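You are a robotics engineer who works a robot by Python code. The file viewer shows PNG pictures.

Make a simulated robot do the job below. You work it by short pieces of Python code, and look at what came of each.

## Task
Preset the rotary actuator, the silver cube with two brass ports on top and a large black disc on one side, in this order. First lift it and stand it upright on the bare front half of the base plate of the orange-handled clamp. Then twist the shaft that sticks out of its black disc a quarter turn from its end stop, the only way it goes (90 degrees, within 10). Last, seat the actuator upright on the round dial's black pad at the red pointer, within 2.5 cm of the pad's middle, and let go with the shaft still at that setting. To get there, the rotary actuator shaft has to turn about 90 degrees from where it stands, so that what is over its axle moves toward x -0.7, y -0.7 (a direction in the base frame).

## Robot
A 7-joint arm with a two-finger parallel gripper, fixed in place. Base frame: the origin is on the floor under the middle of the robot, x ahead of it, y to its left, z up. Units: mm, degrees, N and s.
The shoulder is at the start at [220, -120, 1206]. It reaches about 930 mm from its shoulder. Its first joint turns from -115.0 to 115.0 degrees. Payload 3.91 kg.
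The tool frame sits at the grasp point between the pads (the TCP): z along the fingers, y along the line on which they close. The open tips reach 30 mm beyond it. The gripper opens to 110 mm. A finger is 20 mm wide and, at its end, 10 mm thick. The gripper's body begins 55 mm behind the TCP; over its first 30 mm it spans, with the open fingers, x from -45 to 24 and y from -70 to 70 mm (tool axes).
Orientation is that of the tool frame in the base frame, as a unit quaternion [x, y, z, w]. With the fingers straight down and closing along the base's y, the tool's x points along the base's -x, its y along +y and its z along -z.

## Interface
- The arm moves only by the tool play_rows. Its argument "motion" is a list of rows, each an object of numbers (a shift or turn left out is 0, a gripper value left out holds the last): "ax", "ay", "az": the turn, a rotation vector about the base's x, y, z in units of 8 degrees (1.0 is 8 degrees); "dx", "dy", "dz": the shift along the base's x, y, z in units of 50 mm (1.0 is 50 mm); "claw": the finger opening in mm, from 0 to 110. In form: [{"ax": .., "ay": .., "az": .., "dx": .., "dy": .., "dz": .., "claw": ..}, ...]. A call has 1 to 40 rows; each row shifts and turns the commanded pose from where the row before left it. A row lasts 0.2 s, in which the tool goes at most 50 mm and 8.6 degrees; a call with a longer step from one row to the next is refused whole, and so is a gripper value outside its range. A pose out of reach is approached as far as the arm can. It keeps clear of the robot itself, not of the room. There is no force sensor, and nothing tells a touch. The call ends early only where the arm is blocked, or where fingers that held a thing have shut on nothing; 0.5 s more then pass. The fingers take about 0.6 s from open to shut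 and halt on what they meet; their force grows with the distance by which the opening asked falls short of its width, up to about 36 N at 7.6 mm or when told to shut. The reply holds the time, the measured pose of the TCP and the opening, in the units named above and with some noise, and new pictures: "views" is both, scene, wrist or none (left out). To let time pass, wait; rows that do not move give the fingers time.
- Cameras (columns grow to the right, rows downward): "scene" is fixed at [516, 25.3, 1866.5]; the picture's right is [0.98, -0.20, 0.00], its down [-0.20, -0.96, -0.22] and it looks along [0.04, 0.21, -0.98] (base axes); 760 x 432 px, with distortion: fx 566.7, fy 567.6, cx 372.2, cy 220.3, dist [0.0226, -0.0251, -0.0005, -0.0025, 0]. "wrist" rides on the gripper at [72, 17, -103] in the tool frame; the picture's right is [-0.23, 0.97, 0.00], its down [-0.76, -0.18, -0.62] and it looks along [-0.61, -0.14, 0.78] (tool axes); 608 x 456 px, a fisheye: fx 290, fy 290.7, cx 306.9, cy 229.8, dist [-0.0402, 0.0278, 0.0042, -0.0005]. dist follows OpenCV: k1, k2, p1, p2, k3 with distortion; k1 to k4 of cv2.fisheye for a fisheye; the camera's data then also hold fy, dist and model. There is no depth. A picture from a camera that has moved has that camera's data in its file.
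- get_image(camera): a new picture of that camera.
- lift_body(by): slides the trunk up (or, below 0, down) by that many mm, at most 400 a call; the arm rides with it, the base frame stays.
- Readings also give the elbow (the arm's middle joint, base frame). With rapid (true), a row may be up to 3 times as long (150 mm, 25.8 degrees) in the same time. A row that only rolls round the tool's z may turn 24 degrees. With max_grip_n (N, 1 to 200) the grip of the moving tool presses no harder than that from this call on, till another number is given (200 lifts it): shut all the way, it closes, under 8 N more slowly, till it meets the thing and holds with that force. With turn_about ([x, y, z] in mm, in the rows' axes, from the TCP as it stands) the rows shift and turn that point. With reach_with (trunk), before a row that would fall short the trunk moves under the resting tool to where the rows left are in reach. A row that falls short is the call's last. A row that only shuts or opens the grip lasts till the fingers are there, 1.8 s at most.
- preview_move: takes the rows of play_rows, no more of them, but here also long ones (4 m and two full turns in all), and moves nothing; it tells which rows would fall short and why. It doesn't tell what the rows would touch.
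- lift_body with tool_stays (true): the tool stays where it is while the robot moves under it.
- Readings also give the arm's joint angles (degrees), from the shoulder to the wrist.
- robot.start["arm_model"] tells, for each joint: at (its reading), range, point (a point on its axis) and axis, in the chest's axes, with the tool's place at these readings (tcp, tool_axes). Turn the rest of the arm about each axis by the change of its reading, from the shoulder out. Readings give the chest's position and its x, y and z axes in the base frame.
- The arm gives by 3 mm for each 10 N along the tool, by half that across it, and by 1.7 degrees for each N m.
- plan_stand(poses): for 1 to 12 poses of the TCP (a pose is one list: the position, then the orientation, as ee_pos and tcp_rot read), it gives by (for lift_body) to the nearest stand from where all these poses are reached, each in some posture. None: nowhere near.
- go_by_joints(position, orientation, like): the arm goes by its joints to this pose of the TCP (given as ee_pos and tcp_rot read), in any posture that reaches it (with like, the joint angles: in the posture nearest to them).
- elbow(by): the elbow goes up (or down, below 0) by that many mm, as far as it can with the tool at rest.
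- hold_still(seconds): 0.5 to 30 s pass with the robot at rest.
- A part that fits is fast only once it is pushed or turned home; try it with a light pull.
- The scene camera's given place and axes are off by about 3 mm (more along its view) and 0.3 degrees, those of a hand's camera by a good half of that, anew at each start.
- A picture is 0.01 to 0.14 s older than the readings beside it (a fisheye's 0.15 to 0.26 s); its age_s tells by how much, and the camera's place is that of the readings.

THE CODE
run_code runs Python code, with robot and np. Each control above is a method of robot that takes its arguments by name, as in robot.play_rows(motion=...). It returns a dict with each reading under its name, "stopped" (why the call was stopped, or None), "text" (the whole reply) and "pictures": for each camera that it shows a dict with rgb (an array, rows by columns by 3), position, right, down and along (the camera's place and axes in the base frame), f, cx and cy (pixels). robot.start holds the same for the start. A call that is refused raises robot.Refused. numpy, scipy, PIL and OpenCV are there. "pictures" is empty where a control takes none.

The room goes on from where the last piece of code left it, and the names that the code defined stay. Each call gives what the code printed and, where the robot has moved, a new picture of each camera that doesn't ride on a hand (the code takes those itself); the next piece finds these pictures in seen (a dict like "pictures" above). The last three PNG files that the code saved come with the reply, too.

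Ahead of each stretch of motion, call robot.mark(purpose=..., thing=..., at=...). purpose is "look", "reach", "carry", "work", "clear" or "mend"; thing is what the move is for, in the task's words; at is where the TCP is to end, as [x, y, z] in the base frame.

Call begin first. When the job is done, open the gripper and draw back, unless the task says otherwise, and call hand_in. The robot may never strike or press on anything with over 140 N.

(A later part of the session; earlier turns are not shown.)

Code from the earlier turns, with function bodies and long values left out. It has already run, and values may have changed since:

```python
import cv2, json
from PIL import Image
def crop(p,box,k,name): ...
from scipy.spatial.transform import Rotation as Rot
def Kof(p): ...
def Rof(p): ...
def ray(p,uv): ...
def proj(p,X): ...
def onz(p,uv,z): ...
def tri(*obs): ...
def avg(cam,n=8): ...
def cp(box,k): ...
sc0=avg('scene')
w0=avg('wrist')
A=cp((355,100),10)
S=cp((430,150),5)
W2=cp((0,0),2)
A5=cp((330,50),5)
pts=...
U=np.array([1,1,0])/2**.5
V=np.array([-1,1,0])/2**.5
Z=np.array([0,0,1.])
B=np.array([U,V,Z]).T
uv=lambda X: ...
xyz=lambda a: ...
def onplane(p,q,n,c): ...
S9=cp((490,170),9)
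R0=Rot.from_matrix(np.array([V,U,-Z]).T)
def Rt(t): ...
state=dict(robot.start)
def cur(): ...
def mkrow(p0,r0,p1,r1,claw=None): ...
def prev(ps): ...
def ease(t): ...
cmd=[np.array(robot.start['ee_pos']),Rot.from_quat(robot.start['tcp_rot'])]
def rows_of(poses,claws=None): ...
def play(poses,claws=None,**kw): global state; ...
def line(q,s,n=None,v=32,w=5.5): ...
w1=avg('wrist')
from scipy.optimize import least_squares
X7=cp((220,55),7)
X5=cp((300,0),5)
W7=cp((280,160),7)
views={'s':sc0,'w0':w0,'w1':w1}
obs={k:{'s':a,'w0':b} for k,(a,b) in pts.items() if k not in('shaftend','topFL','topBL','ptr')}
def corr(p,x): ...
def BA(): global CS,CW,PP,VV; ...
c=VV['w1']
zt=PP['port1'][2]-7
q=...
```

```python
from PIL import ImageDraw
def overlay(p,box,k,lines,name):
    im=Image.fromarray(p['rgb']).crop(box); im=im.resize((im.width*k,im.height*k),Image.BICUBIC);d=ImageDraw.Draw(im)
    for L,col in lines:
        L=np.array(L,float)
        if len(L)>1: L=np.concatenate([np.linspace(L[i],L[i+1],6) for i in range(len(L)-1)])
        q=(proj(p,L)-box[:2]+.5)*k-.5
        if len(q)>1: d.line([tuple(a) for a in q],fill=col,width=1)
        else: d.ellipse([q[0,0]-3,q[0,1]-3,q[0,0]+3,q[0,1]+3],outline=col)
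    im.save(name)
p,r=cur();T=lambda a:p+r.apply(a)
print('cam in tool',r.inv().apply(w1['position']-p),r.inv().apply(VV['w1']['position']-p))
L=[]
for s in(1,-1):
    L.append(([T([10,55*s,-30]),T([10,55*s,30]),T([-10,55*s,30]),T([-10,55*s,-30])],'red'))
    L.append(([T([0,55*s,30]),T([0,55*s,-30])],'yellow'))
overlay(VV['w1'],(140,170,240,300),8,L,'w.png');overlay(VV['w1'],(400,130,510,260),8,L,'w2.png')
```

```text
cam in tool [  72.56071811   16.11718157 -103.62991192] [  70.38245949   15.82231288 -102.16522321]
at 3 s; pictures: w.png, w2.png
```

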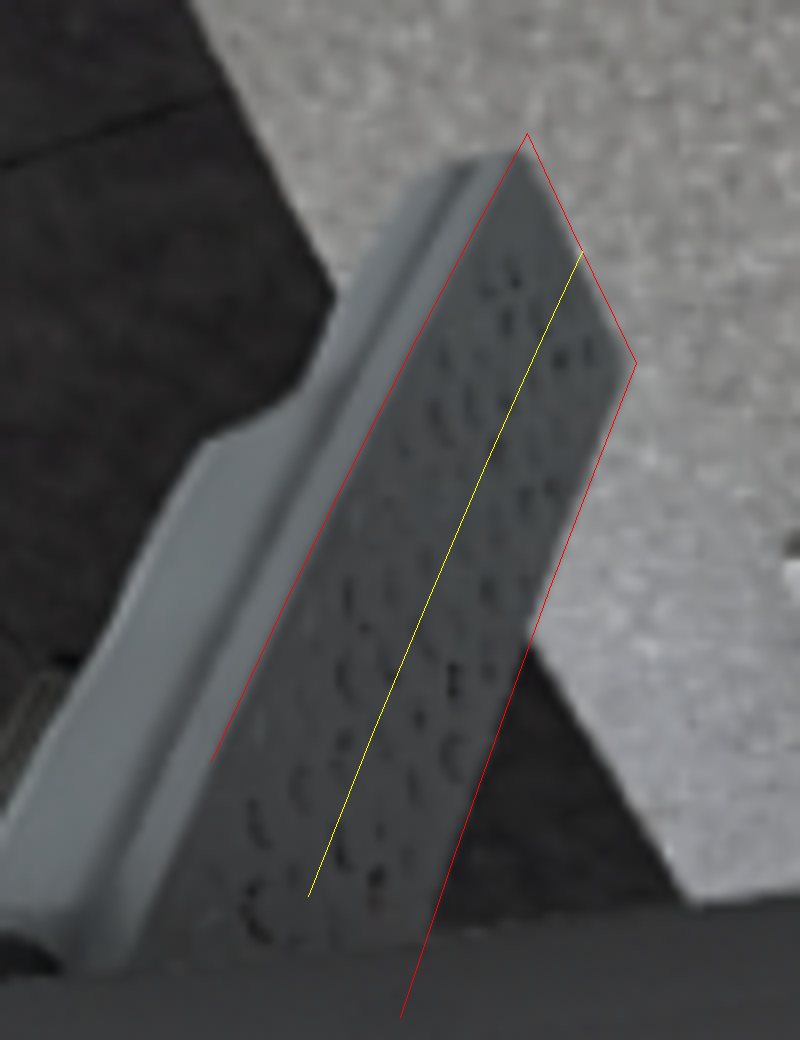

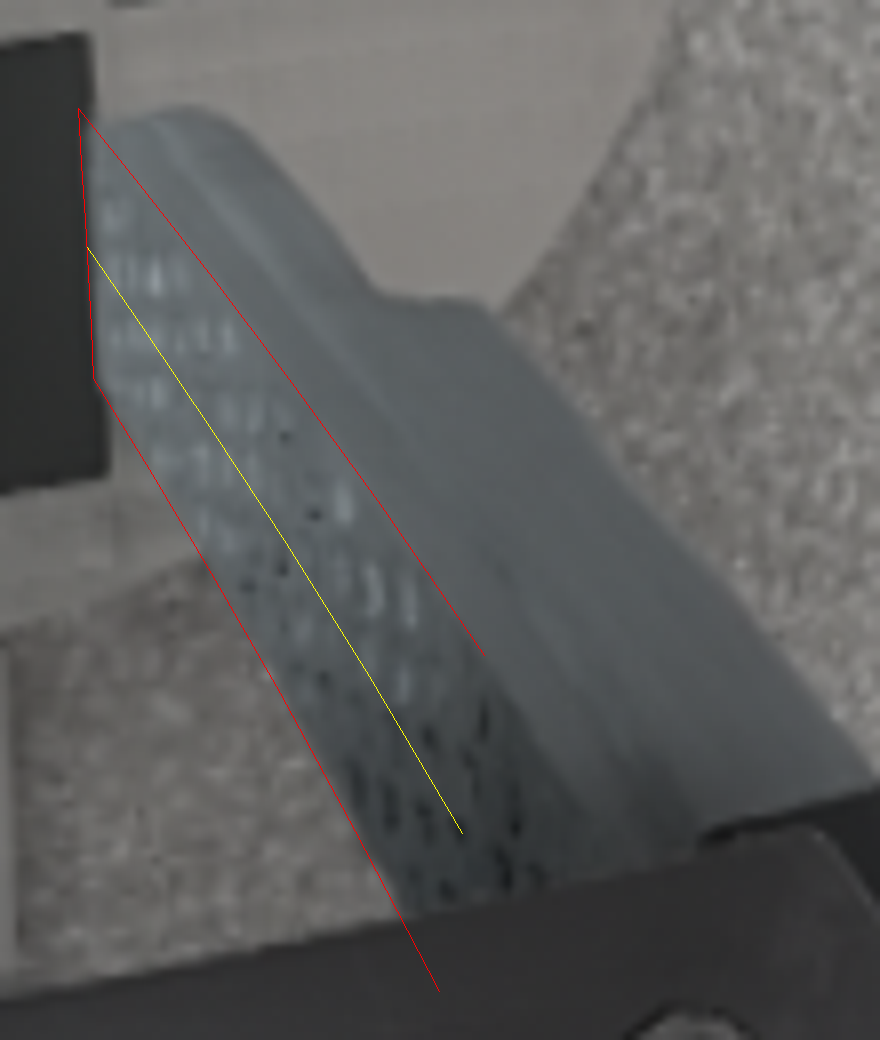

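```python
def rebase(): cmd[0],cmd[1]=cur()
rebase()
G=xyz([643.2,-225.5,1114])
robot.mark(purpose='reach',thing='rotary actuator',at=[float(a) for a in G])
ps=line(G,R0,n=4)
play(ps+[ps[-1]],[100,92,88,88,0])
w2=avg('wrist');views['w2']=w2;g2=cur();crop(w2,(0,0,608,456),2,'w.png')
```

```text
stopped None t 5.5 uvz [ 641.9 -226.1 1115.1] err [-1.3 -0.6  1.1] rerr [ 0.26 -0.02 -0.13] w 72.0 [-43.2, 39.0, 4.8, 85.1, -3.5, 56.0, 93.9] [221.6, -0.1, 1204.9]
at 6 s; pictures: scene, w.png
```

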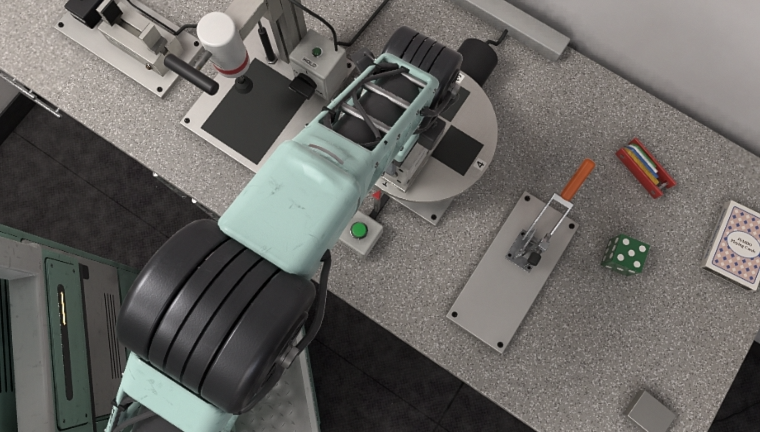

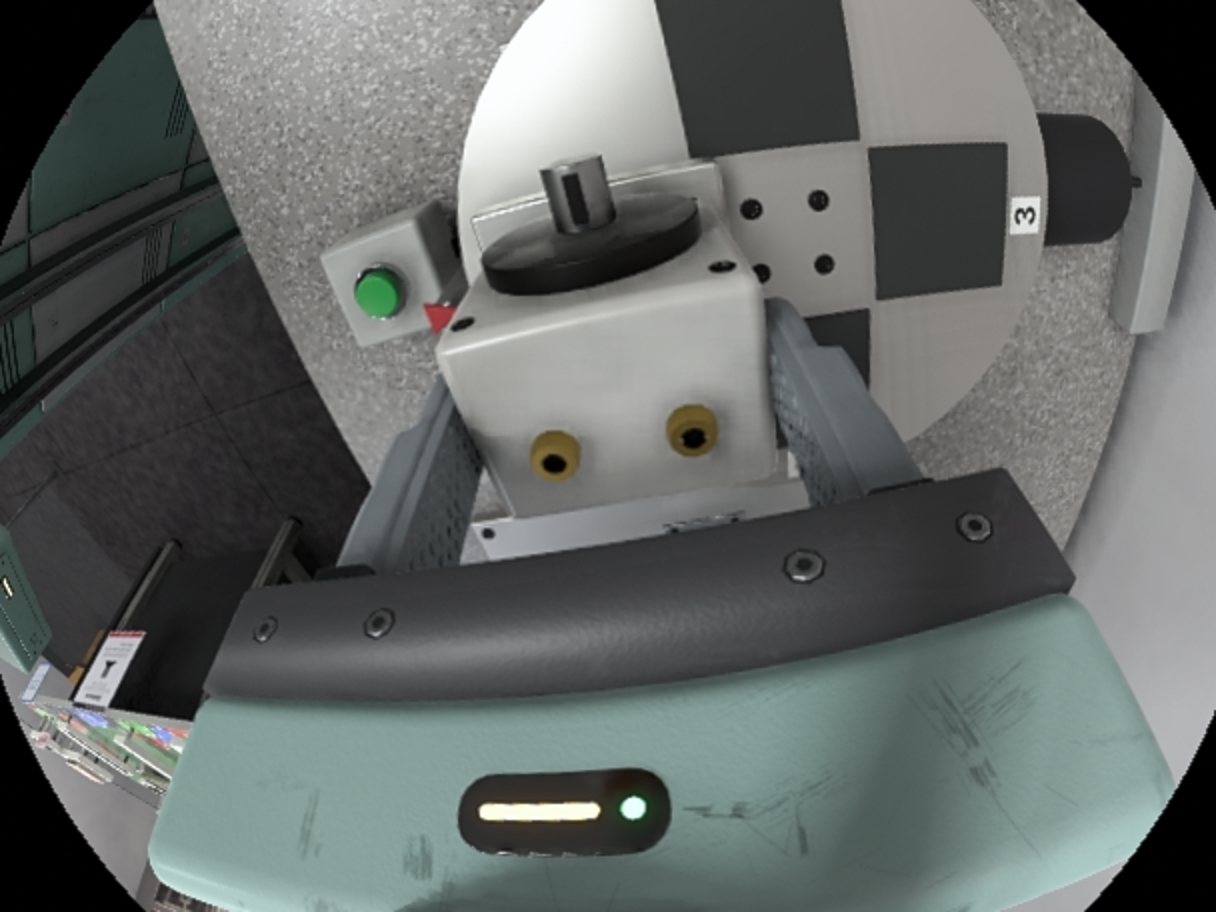

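```python
for i in range(3):
    r=robot.get_image(camera='wrist');print(r['text'][:200].replace('\n',' | '),r['pictures']['wrist']['position'],r['pictures']['wrist']['along'])
print(state['text'])
th=np.linspace(0,2*np.pi,25)
L=[([xyz([606,-226.3+14*np.cos(t),1070+14*np.sin(t)]) for t in th],'red')]
overlay(VV['w0'],(450,130,540,220),10,L,'w2.png')
s2=avg('scene')
overlay(corr(s2,CS),(360,120,450,210),10,L,'a.png')
crop(w2,(205,65,425,275),5,'w.png')
```

```text
taken [ 575.6  359.5 1218.3] [ 0.3261 -0.5287 -0.7837]
taken [ 575.6  359.5 1218.3] [ 0.3261 -0.5287 -0.7837]
taken [ 575.6  359.5 1218.3] [ 0.3261 -0.5287 -0.7837]
time: 5.5
ee_pos: [613.8, 294.0, 1115.1]
tcp_rot: [0.384, 0.924, 0.001, -0.002]
width: 72.0
joint angles: [-43.2, 39.0, 4.8, 85.1, -3.5, 56.0, 93.9]
elbow: [415.2, 66.3, 1476.5]
joints allow a turn about the tool's z of: [120.0, -300.0]
trunk travel left (down, up): [-781.0, 209.0]
chest position: [221.6, -0.1, 1204.9]
chest axes: [[1.0, 0.0, -0.0011], [0.0, 1.0, -0.0002], [0.0011, 0.0002, 1.0]]
at 6 s; pictures: w2.png, a.png, w.png
```

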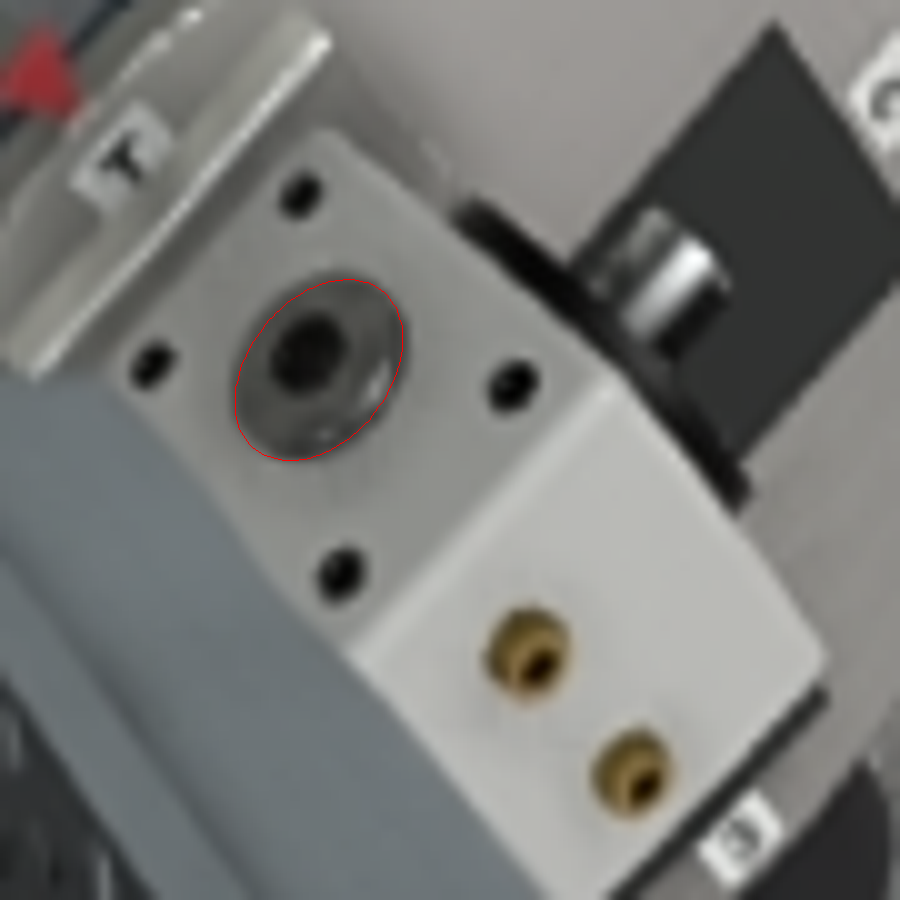

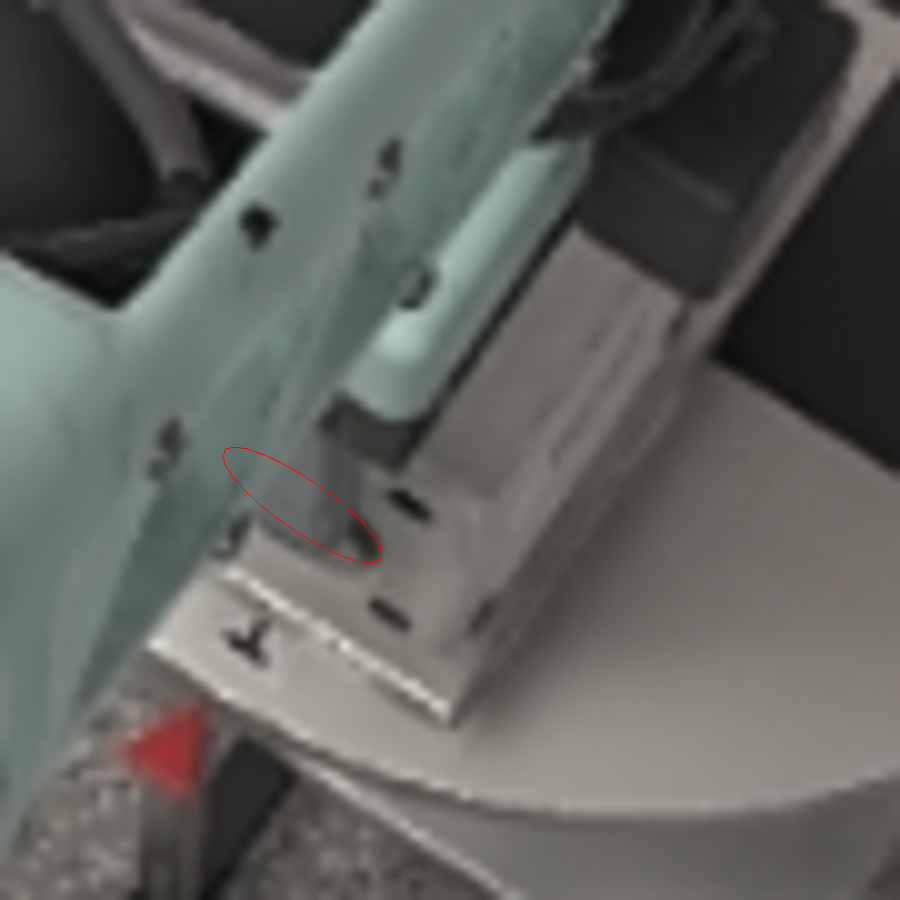

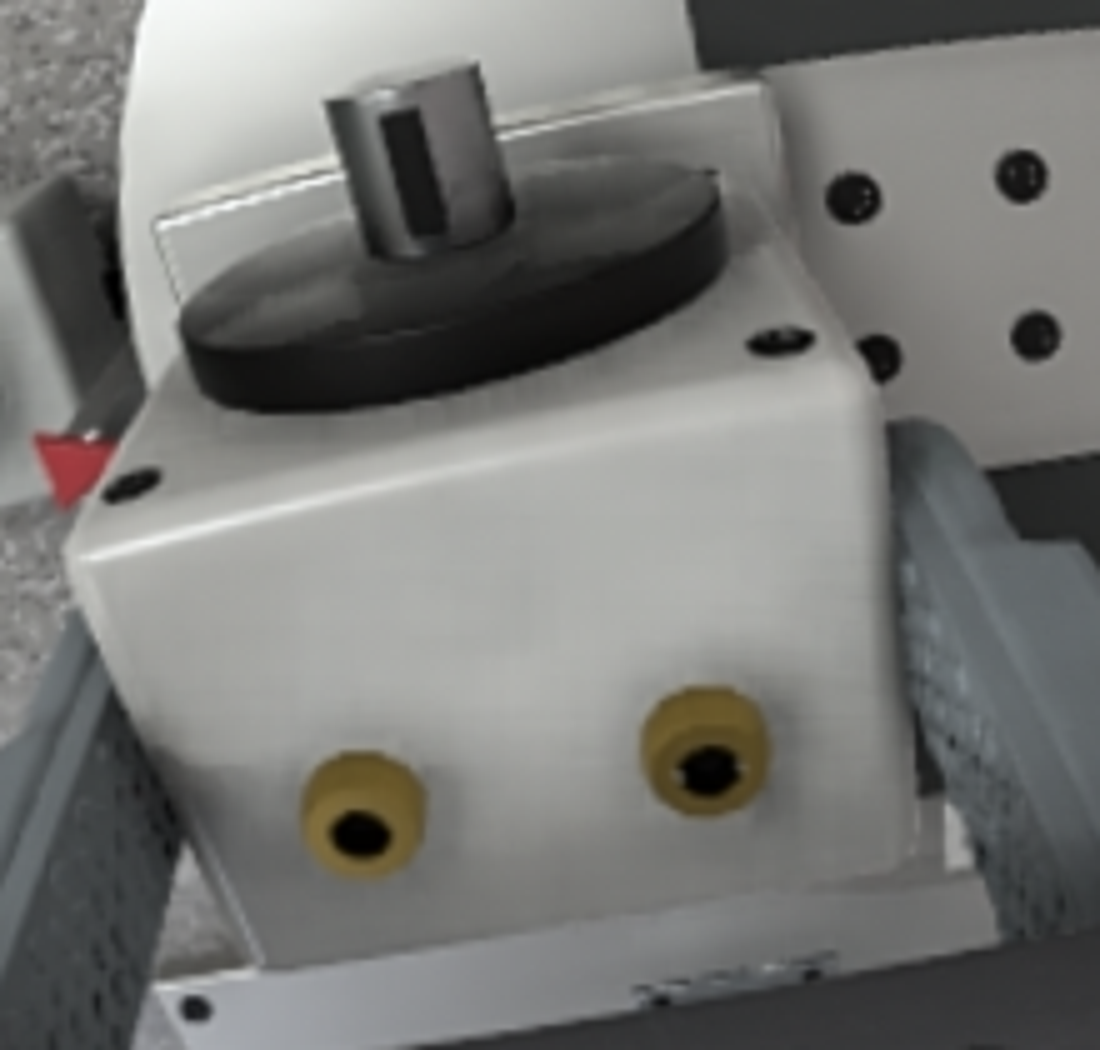

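```python
Y5=cp((205,65),5)
def sub(p,q,w=3):
    g=cv2.cvtColor(p['rgb'],cv2.COLOR_RGB2GRAY).astype(np.float32)
    c=cv2.cornerSubPix(g,np.array([[q]],np.float32),(w,w),(-1,-1),(3,40,.01))[0,0];return tuple(map(float,c))
def blob(p,q,r=4):
    g=cv2.cvtColor(p['rgb'],cv2.COLOR_RGB2GRAY).astype(float);q=np.array(q,float)
    yy,xx=np.mgrid[:g.shape[0],:g.shape[1]]
    for i in range(3):
        m=(xx-q[0])**2+(yy-q[1])**2<r*r;lo,hi=g[m].min(),np.percentile(g[m],85)
        w=np.clip((lo+.7*(hi-lo)-g)/(.5*(hi-lo)),0,1)*m;q=np.array([(w*xx).sum(),(w*yy).sum()])/w.sum()
    return tuple(q)
obs['hub1']['w2']=Y5(1021,176);obs['hub2']['w2']=Y5(1035,336);obs['plFL']['w2']=Y5(196,1008)
obs['hub3']={'w1':X5(289,460),'w2':Y5(853,197)}
for k,q in dict(padc=(860,139),padd=(867,148),pade=(1008,142),padf=(1002,285),padg=(876,300),padh=(869,308)).items(): obs[k]['w2']=W2(*q)
obs['lab3']['w2']=W2(1025,215);obs['btn']['w2']=W2(376,294)
obs['port1']['w2']=Y5(360,834);obs['port2']['w2']=Y5(710,771);obs['footFL']['w2']=Y5(157,222)
obs['fs1']={'w1':X7(149,531),'w2':Y5(131,485)};obs['fs2']={'w1':X7(830,372),'w2':Y5(780,341)}
import inspect
def BA(show=True):
    global CS,CW,VV,PP
    ks=list(obs);ws=[k for k in views if k[0]=='w']
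    X0=np.array([tri(*[(views[v],o) for v,o in obs[k].items()])[0] for k in ks])
    n=12+6*len(ws)
    def cams(x):
        c={k:corr(views[k],x[:6]) for k in views if k[0]=='s'}
        for i,k in enumerate(ws):
            e=x[12+6*i:18+6*i].copy(); e[:3]+=np.cross(np.radians(e[3:]),[0,0,-127.])  # reading noise turns about the TCP
            c[k]=corr(views[k],x[6:12]+e)
        return c
    sig=np.array([2.5,2.5,4,.25,.25,.25]+[1.5,1.5,2,.17,.17,.17]+[.4,.4,.4,.15,.15,.15]*len(ws))
    def f(x):
        c=cams(x);X=x[n:].reshape(-1,3);res=[x[:n]/sig]
        for v in c:
            I=[i for i,k in enumerate(ks) if v in obs[k]]
            if I: res.append(((proj(c[v],X[I])-np.array([obs[ks[i]][v] for i in I]))/.3).ravel())
        return np.concatenate(res)
    s=least_squares(f,np.r_[np.zeros(n),X0.ravel()],loss='soft_l1',f_scale=2)
    CS,CW=s.x[:6],s.x[6:12];VV=cams(s.x);PP=dict(zip(ks,s.x[n:].reshape(-1,3)))
    sd=np.sqrt(np.diag(np.linalg.inv(s.jac.T@s.jac)))
    print('scene',CS.round(2),'wrist',CW.round(2),'sd',sd[6:12].round(2),'rms px',(.3*np.sqrt(np.mean(s.fun[n:]**2))).round(2));print(s.x[12:n].reshape(-1,6).round(2))
BA()
for k in PP: print(k,uv(PP[k]),{v:(proj(VV[v],PP[k])[0]-o).round(1).tolist() for v,o in obs[k].items() if v=='w2'})
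c=VV['w2']
for n,a,b in [('sa',(357,138),(325,102)),('sb',(521,97),(479,61)),('sc',(403,300),(368,248)),('sd',(560,262),(516,208)),('de',(195,385),(180,328)),('df',(788,232),(718,188)),('k1',(436,148),(398,110)),('k2',(468,277),(425,234)),('FL',(84,603),(66,555)),('BL',(915,405),(880,385))]:
    print(n,uv(tri((VV['w1'],X7(*a)),(c,Y5(*b)))[0]),uv(onz(c,Y5(*b),1070)))
```

```text
scene [-1.63 -0.17 -3.43  0.07 -0.12 -0.17] wrist [ 0.27  0.86  2.6  -0.02  0.1   0.19] sd [1.06 1.49 1.92 0.14 0.12 0.14] rms px 0.13
[[ 0.08  0.08 -0.02  0.    0.09  0.09]
 [ 0.62 -0.29 -0.15  0.03 -0.01  0.04]
 [-0.77  0.26  0.26 -0.03 -0.   -0.  ]]
port1 [ 628.1 -231.7 1114.8] {'w2': [-0.1, -0.1]}
port2 [ 660.  -231.9 1114.9] {'w2': [-0.1, -0.0]}
scrTL [ 608.2 -209.7 1097.6] {}
scrTR [ 608.3 -242.7 1097.7] {}
scrBL [ 608.5 -209.3 1041.4] {}
scrBR [ 607.7 -242.5 1042.5] {}
footFL [ 603.7 -190.  1029.5] {'w2': [-0.1, 0.3]}
pad2a [ 678.9 -128.6 1017.5] {}
pad2b [ 740.  -128.3 1017.9] {}
lab2 [ 709.  -116.9 1018.2] {}
lab3 [ 815.1 -224.  1017.8] {'w2': [-0.1, 0.0]}
lab1 [ 598.4 -223.8 1019. ] {}
dialscrew [ 620.3 -134.4  923.8] {}
btn [ 524.1 -223.   963.6] {'w2': [0.1, 0.2]}
plFL [ 499.9 -428.5  921.5] {'w2': [-0.1, -0.2]}
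plFR [ 499.8 -516.4  921. ] {}
plBL [ 737.2 -428.8  922.4] {}
padc [ 739.6 -189.6 1018.9] {'w2': [-0.1, -0.0]}
padd [ 743.4 -193.4 1016.5] {'w2': [0.5, -0.3]}
pade [ 805.5 -193.5 1017.4] {'w2': [-0.2, 0.2]}
padf [ 804.1 -254.2 1019. ] {'w2': [-0.1, -0.0]}
padg [ 742.9 -254.8 1017.4] {'w2': [-0.0, 0.0]}
padh [ 740.3 -258.6 1016.1] {'w2': [0.1, 0.0]}
padi [ 739.3 -318.9 1017.9] {}
padj [ 677.8 -318.8 1018.1] {}
padl4 [ 708.9 -330.7 1016.4] {}
hub1 [ 721.4 -211.  1018.2] {'w2': [0.1, 0.0]}
hub2 [ 721.5 -236.4 1017.5] {'w2': [0.1, -0.1]}
hub3 [ 696.4 -211.1 1017.2] {'w2': [-0.0, 0.0]}
fs1 [ 615.2 -198.8 1101.7] {'w2': [-0.0, -0.0]}
fs2 [ 673.1 -199.2 1101.2] {'w2': [-0.0, 0.0]}
sa [ 638.5 -173.2 1082.4] [ 636.5 -174.9 1070. ]
sb [ 652.4 -174.4 1071.2] [ 652.4 -174.6 1070. ]
sc [ 636.7 -191.3 1070.2] [ 636.6 -191.4 1070. ]
sd [ 651.7 -193.  1061.2] [ 652.4 -190.8 1070. ]
de [ 616.1 -193.1 1075.1] [ 614.6 -194.5 1070. ]
df [ 673.7 -194.6 1063.2] [ 673.  -192.9 1070. ]
k1 [ 644.2 -176.8 1076.4] [ 643.4 -177.7 1070. ]
k2 [ 644.3 -188.5 1081.8] [ 642.6 -191.4 1070. ]
FL [ 609.3 -201.7 1107.1] [ 591.9 -217.2 1070. ]
BL [ 678.3 -198.8 1115.6] [ 686.8 -218.1 1070. ]
at 6 s; pictures: none, as the robot has not moved
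```

```python
from scipy.interpolate import BSpline
for n,q in dict(rub=(378,850),blk=(487,675)).items(): print(n,uv(onplane(VV['s'],S9(*q),V,-472.5)))
def curve(ctrl,n):
    ctrl=np.array(ctrl,float);k=min(3,len(ctrl)-1)
    t=np.r_[[0]*k,np.linspace(0,1,len(ctrl)-k+1),[1]*k];Q=BSpline(t,ctrl,k)(np.linspace(0,1,500))
    s=np.r_[0,np.cumsum(np.linalg.norm(np.diff(Q,axis=0),axis=1))];f=ease((np.arange(n)+1)/n)
    return np.array([np.interp(f*s[-1],s,Q[:,j]) for j in range(3)]).T,f
def seg(f,a,b): return ease(np.clip((f-a)/(b-a),0,1))
def slerp(a,b,f): return Rot.from_rotvec((b*a.inv()).as_rotvec()*f)*a
R1=Rot.from_rotvec(Z*np.pi/2)*R0
cmd[0],cmd[1]=xyz([643,-225.5,1115.3]),R0
Gp=cmd[0].copy()
n=22
Q,f=curve([uv(cmd[0]),[643,-225.5,1160],[630,-240,1190],[548,-360,1185],[548,-472.5,1170],[548,-472.5,1110],[548,-472.5,1040]],n)
tt=(np.arange(n)+1)/n
ang=np.cumsum(np.clip(np.minimum(tt-.1,.8-tt)/.12,0,1));ang/=ang[-1]
ps=[(xyz(q),slerp(R0,R1,a)) for q,a in zip(Q,ang)]
mn=[]
for p,r in ps:
    d=min(np.linalg.norm(np.maximum(np.abs(r.inv().apply(xyz(o)-p)-[2,0,50])-[35,41,48],0)) for o in([605,-463,1062],[605,-482,1062],[605,-463,1040],[640,-463,1065]));mn.append(round(d))
print(mn,np.diff(ang).max()*90,Q[:,2].round())
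pv=robot.preview_move(motion=rows_of(ps));print(pv['text'])
if min(mn)>15 and 'every row' in pv['text']:
    robot.mark(purpose='carry',thing='rotary actuator',at=[float(a) for a in xyz([548,-472.5,1018])])
    play(ps)
    w3=avg('wrist');g3=cur();crop(w3,(0,0,608,456),2,'w.png')
```

```text
rub [ 605.6 -472.5 1055.9]
blk [ 639.2 -472.5 1058.4]
[204, 204, 202, 197, 186, 168, 148, 126, 104, 83, 64, 48, 36, 26, 24, 24, 24, 24, 24, 24, 24, 24] 7.02958579881657 [1118. 1125. 1137. 1152. 1169. 1180. 1184. 1186. 1186. 1185. 1183. 1179.
 1173. 1162. 1141. 1118. 1096. 1077. 1062. 1050. 1043. 1040.]
every row is in reach
stopped None t 11.0 uvz [ 548.4 -473.8 1038.7] err [ 0.4 -1.3 -1.3] rerr [ 0.15  0.06 -0.33] w 72.0 [-6.9, 41.5, 17.1, 97.8, -16.4, 43.2, -12.6] [222.0, -0.6, 1204.8]
at 11 s; pictures: scene, w.png
```

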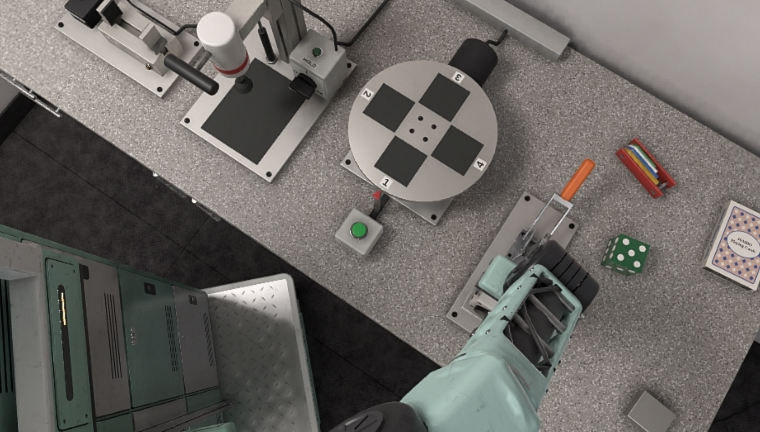

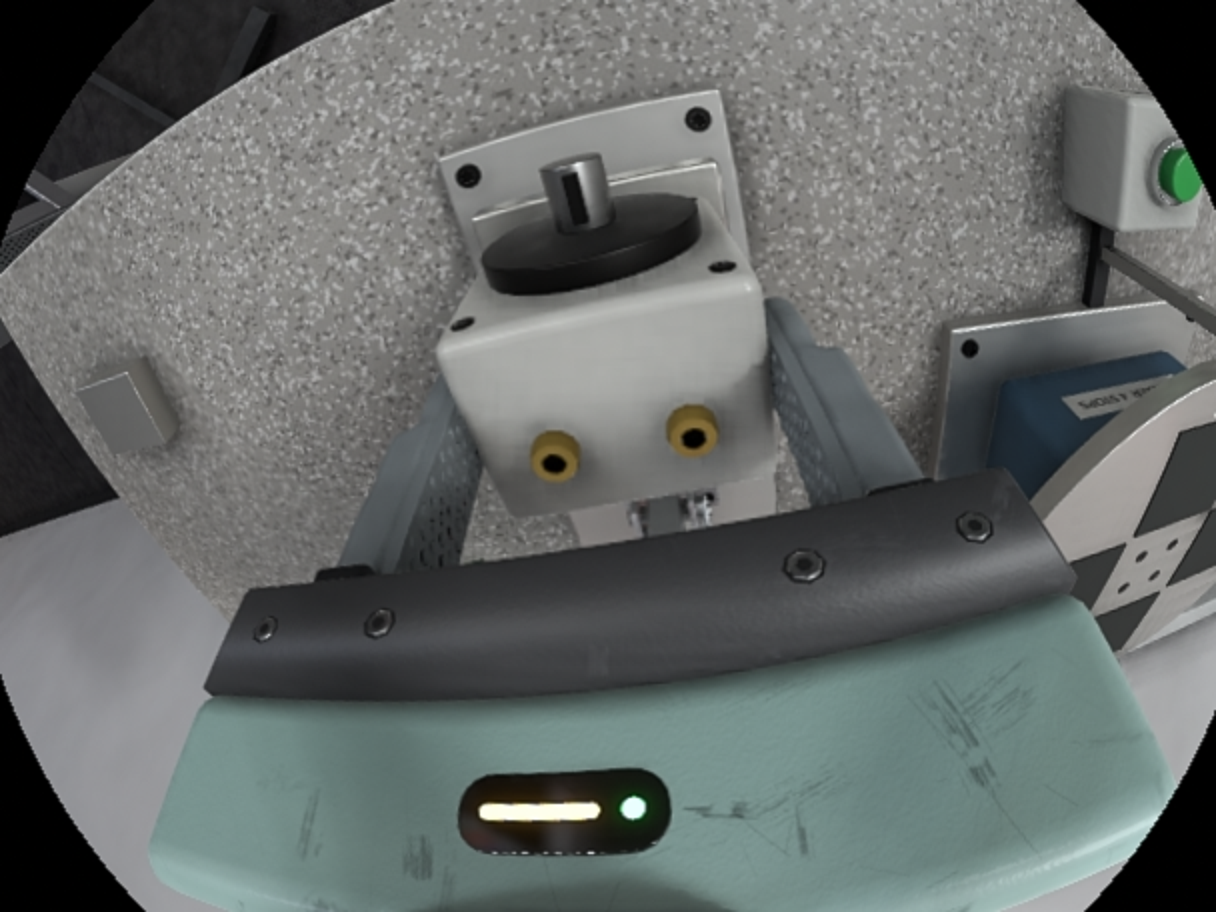

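```python
s3=avg('scene');views['w3']=w3;views['s3']=s3
obs['plFL']['w3']=blob(w3,W2(698,119),9);obs['plFR']['w3']=blob(w3,W2(468,176),9)
obs['ds2']={'s':blob(sc0,A5(518,835),4),'w3':blob(w3,W2(969,348),7)}
obs['cFL']={'s':S(82,829),'w3':W2(720,90),'w0':W7(288,104)}
obs['cFR']={'s':S(360,1016),'w3':W2(439,157),'w0':W7(72,402)}
obs['hub1']['w3']=blob(w3,W2(1155,576),5);obs['hub2']['w3']=blob(w3,W2(1124,587),5);obs['hub3']['w3']=blob(w3,W2(1172,545),5)
BA()
for k in ['plFL','plFR','plBL','cFL','cFR','ds2','hub1','hub2','hub3','port1','port2','footFL','fs1','fs2']: print(k,uv(PP[k]),{v:(proj(VV[v],PP[k])[0]-o).round(1).tolist() for v,o in obs[k].items()})
print('pads z',np.mean([PP[k][2] for k in PP if k.startswith('pad')]))
crop(s3,(355,100,455,210),10,'a.png');crop(w3,(205,30,385,130),6,'w.png')
```

```text
scene [-2.41 -0.46 -3.32  0.09 -0.07 -0.17] wrist [ 0.4   0.53  1.96 -0.09  0.17  0.18] sd [0.77 1.24 1.51 0.12 0.12 0.13] rms px 0.14
[[ 0.17  0.16  0.02 -0.06  0.07  0.07]
 [ 0.58 -0.29 -0.22  0.03 -0.02  0.06]
 [-0.78  0.31  0.23 -0.04 -0.01  0.01]
 [-0.04 -0.14  0.04  0.01  0.08 -0.01]]
plFL [ 500.7 -428.2  922.5] {'s': [0.4, -0.1], 'w0': [0.1, -0.0], 'w1': [-0.1, 0.1], 'w2': [-0.1, -0.2], 'w3': [-0.0, -0.1]}
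plFR [ 500.5 -516.1  922.5] {'s': [0.3, -0.0], 'w0': [0.1, 0.1], 'w3': [0.1, -0.1]}
plBL [ 737.7 -428.4  923.6] {'s': [0.0, 0.1], 'w0': [0.1, -0.0], 'w1': [0.0, 0.0]}
cFL [ 491.1 -417.5  919.6] {'s': [-0.4, -0.1], 'w3': [-0.2, -0.1], 'w0': [0.3, 0.2]}
cFR [ 489.9 -525.4  919.6] {'s': [-0.3, 0.2], 'w3': [0.1, 0.3], 'w0': [-0.4, 0.1]}
ds2 [ 620.5 -311.7  923.7] {'s': [0.1, -0.0], 'w3': [0.0, -0.1]}
hub1 [ 721.9 -210.8 1018.3] {'s': [0.0, 0.1], 'w1': [-0.1, -0.1], 'w2': [0.0, -0.0], 'w3': [-0.1, 0.2]}
hub2 [ 721.9 -236.1 1018. ] {'s': [0.0, 0.0], 'w1': [-0.0, 0.1], 'w2': [0.1, -0.0], 'w3': [0.1, -0.1]}
hub3 [ 696.7 -210.6 1018.2] {'w1': [-0.0, -0.1], 'w2': [-0.0, 0.0], 'w3': [-0.0, 0.0]}
port1 [ 628.5 -231.3 1115.3] {'s': [-0.0, -0.1], 'w0': [-0.1, 0.0], 'w1': [0.1, 0.1], 'w2': [-0.1, -0.1]}
port2 [ 660.4 -231.5 1115.4] {'s': [-0.0, 0.2], 'w0': [0.1, 0.1], 'w1': [0.1, 0.0], 'w2': [-0.0, -0.0]}
footFL [ 604.1 -189.7 1029.9] {'s': [-0.1, -0.3], 'w0': [-0.4, 0.1], 'w1': [0.0, -0.4], 'w2': [-0.1, 0.3]}
fs1 [ 615.6 -198.4 1102.2] {'w1': [0.0, 0.0], 'w2': [-0.0, -0.0]}
fs2 [ 673.4 -198.7 1101.6] {'w1': [0.1, -0.1], 'w2': [-0.0, 0.0]}
pads z 1018.1006322228383
at 11 s; pictures: a.png, w.png
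```

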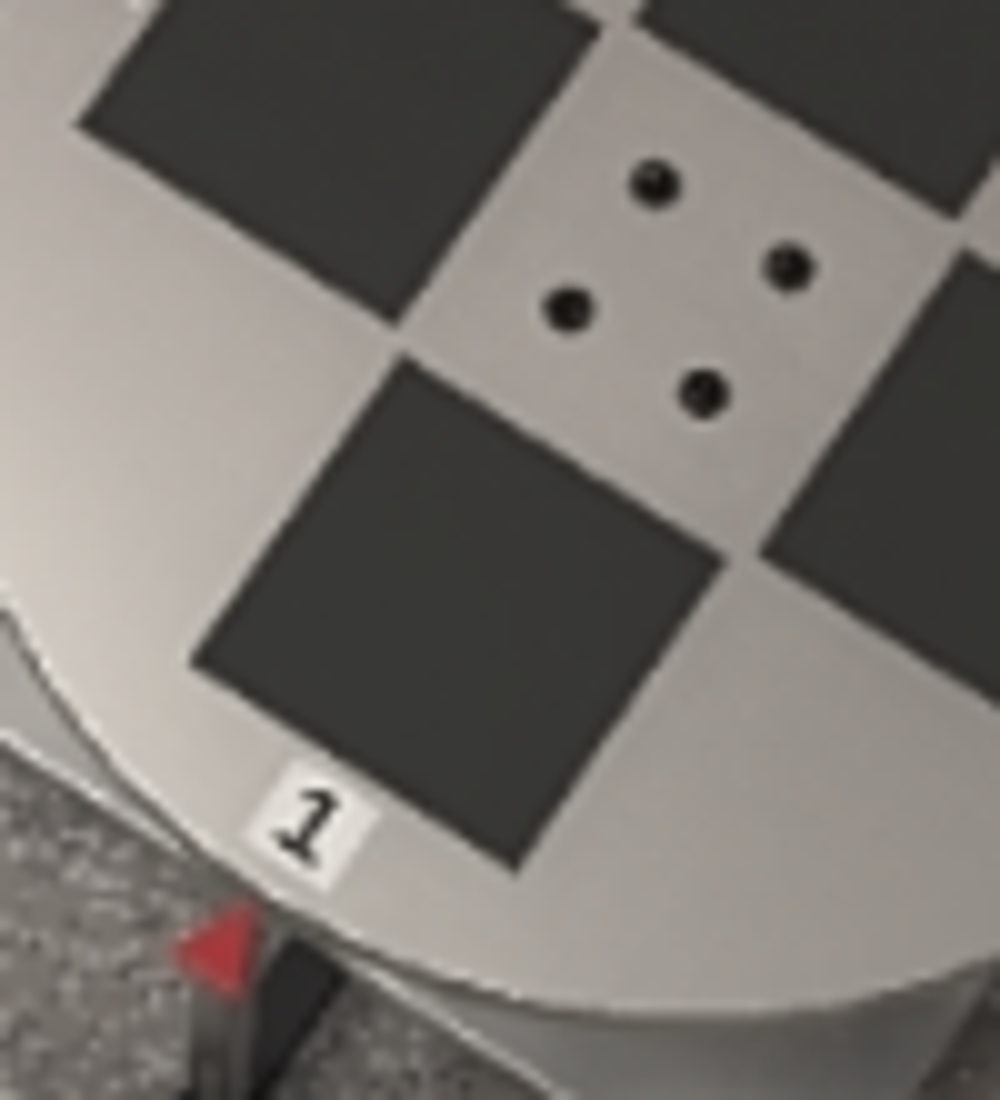

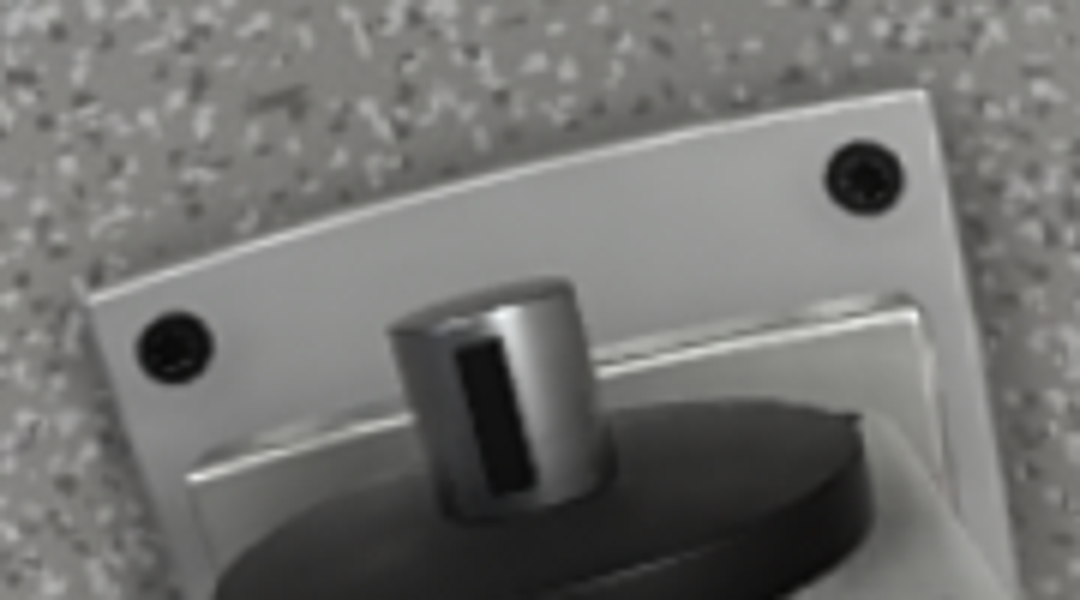

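```python
PAD=np.mean([onz(VV['s3'],A(*q),1018) for q in[(402,352),(727,560),(515,875),(188,662)]],0);print('pad1',uv(PAD))
q=xyz([549,-471.5,1017.5])
robot.mark(purpose='carry',thing='rotary actuator',at=[float(a) for a in q])
play(line(q,R1,n=5))
w4=avg('wrist');g4=cur();crop(w4,(205,30,425,275),4,'w.png')
print([np.round(np.array(blob(w4,Y5(*a),8))-blob(w2,Y5(*a),8),2) for a in[(360,834),(710,771)]])
```

```text
pad1 [ 644.4 -223.2 1018. ]
stopped None t 12.2 uvz [ 548.3 -471.9 1018. ] err [-0.7 -0.4  0.5] rerr [-0.02  0.26  0.03] w 72.0 [-7.8, 43.6, 16.3, 98.1, -17.3, 40.9, -12.1] [221.8, -0.6, 1204.9]
[array([-0.02, -0.  ]), array([0.03, 0.01])]
at 12 s; pictures: scene, w.png
```

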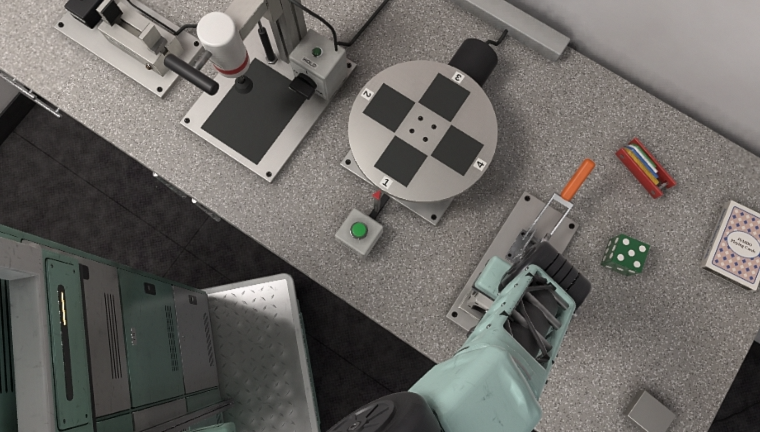

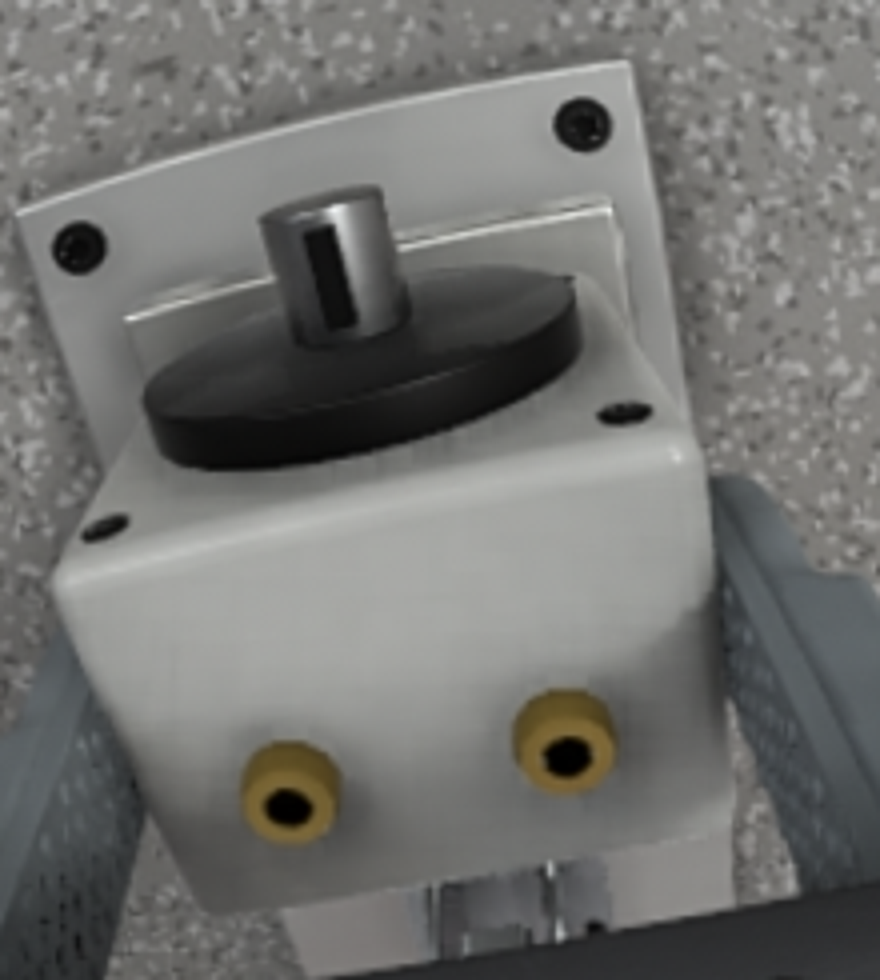

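```python
sift=cv2.SIFT_create(4000,contrastThreshold=.02)
def feats(p):
    g=cv2.resize(cv2.cvtColor(p['rgb'],cv2.COLOR_RGB2GRAY),None,fx=2,fy=2,interpolation=cv2.INTER_CUBIC)
    k,d=sift.detectAndCompute(g,None);return (np.array([a.pt for a in k])+.5)/2-.5-.125,d
def match(a,b):
    ka,da=feats(a);kb,db=feats(b);m=[x for x,y in cv2.BFMatcher().knnMatch(da,db,2) if x.distance<.7*y.distance]
    return ka[[x.queryIdx for x in m]],kb[[x.trainIdx for x in m]]
def relpose(ca,pb,zt=910):
    a,b=match(ca,pb);X=np.array([onz(ca,q,zt) for q in a]);u=X@B
    m=(np.linalg.norm(a-b,axis=1)>1.5)&(u[:,0]>430)&(u[:,0]<700)&(u[:,1]>-640)&(u[:,1]<-330)&~((u[:,0]>480)&(abs(u[:,1]+472)<65))
    c0=corr(pb,CW)
    s=least_squares(lambda x:(proj(corr(c0,x),X[m])-b[m]).ravel(),np.zeros(6),loss='cauchy',f_scale=.5)
    print('n',m.sum(),'med',np.median(abs(s.fun)).round(2),s.x.round(2));return corr(c0,s.x)
c4=relpose(VV['w3'],w4);print(uv(c4['position']-VV['w3']['position']))
for c,a,b in[(VV['w3'],obs['plFL']['w3'],obs['plFR']['w3']),(c4,blob(w4,cp((205,30),4)(583,124),10),blob(w4,cp((205,30),4)(79,247),10))]:
    print(uv(onz(c,a,922.5)),uv(onz(c,b,922.5)))
AX=np.array([503,-471.5,973.])
def tw(t,d=15,u=None):
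    r=Rot.from_rotvec(U*np.radians(t))*R1;a=AX.copy()
    if u is not None:a[0]=u
    return (xyz(a)-r.apply([0,0,d]),r)
print(uv(tw(-45)[0]),uv(tw(45)[0]))
print(robot.preview_move(motion=rows_of([tw(0,40)]+[tw(t) for t in(-15,-30,-45,-30,-15,0,15,30,45,55)]))['text'])
```

```text
n 1153 med 0.06 [0.06 1.14 0.48 0.01 0.19 0.26]
[  1.1   1.3 -20.2]
[ 500.8 -428.3  922.5] [ 500.6 -516.2  922.5]
[ 500.7 -428.3  922.5] [ 500.6 -516.2  922.5]
[ 503.  -460.9  983.6] [ 503.  -482.1  983.6]
every row is in reach
at 12 s; pictures: scene
```

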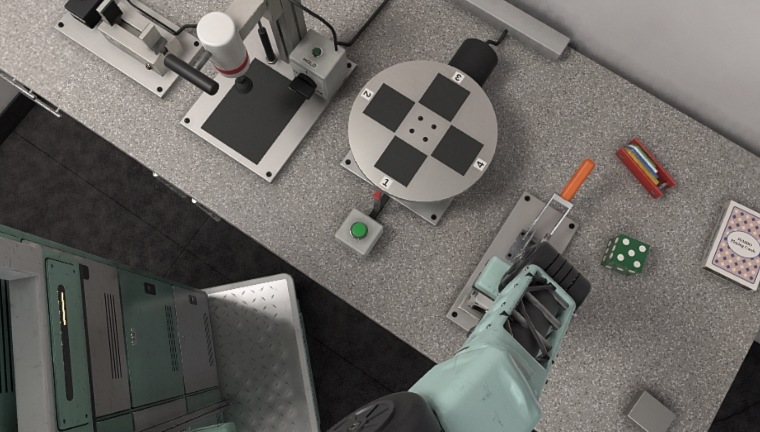

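```python
n=13;tt=(np.arange(n)+1)/n
us=549+(502-549)*seg(tt,0,.45);ts=-45*seg(tt,.25,1);ds=44.5+(15-44.5)*seg(tt,.3,1);cl=94+(36-94)*seg(tt,.4,.9)
ps=[(cmd[0],cmd[1])]+[tw(t,d,u) for t,d,u in zip(ts,ds,us)]
print(np.c_[us,ts,ds,cl].round(0))
robot.mark(purpose='clear',thing='rotary actuator',at=[float(a) for a in cmd[0]])
play(ps[:1],[94])
w5=avg('wrist');print([np.round(np.array(blob(w5,Y5(*a),8))-blob(w2,Y5(*a),8),2) for a in[(360,834),(710,771)]])
if state['width']>90:
    robot.mark(purpose='reach',thing='rotary actuator shaft',at=[float(a) for a in ps[-1][0]])
    play(ps[1:],cl)
w6=avg('wrist');g6=cur();crop(w6,(0,0,608,456),2,'w.png');crop(w6,(200,90,420,300),5,'w2.png')
```

```text
[[545.  -0.  44.  94.]
 [536.  -0.  44.  94.]
 [525.  -0.  44.  94.]
 [513.  -1.  44.  94.]
 [505.  -4.  43.  94.]
 [502.  -9.  41.  92.]
 [502. -15.  37.  83.]
 [502. -22.  32.  71.]
 [502. -28.  27.  58.]
 [502. -35.  23.  46.]
 [502. -40.  19.  38.]
 [502. -44.  16.  36.]
 [502. -45.  15.  36.]]
stopped None t 13.0 uvz [ 550.  -472.8 1016. ] err [ 1.  -1.3 -1.5] rerr [-0.02  0.26  0.03] w 94.0 [-7.8, 43.8, 16.2, 98.0, -17.3, 40.7, -12.1] [221.8, -0.1, 1205.5]
[array([0.46, 0.21]), array([0.89, 0.08])]
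stopped None t 16.9 uvz [ 500.8 -460.3  982.7] err [-1.2  0.6 -0.9] rerr [-0.1  -0.05 -0.02] w 34.9 [-64.5, 54.1, -36.8, 117.0, -54.1, 19.9, 48.7] [221.5, 0.4, 1205.6]
at 17 s; pictures: scene, w.png, w2.png
```

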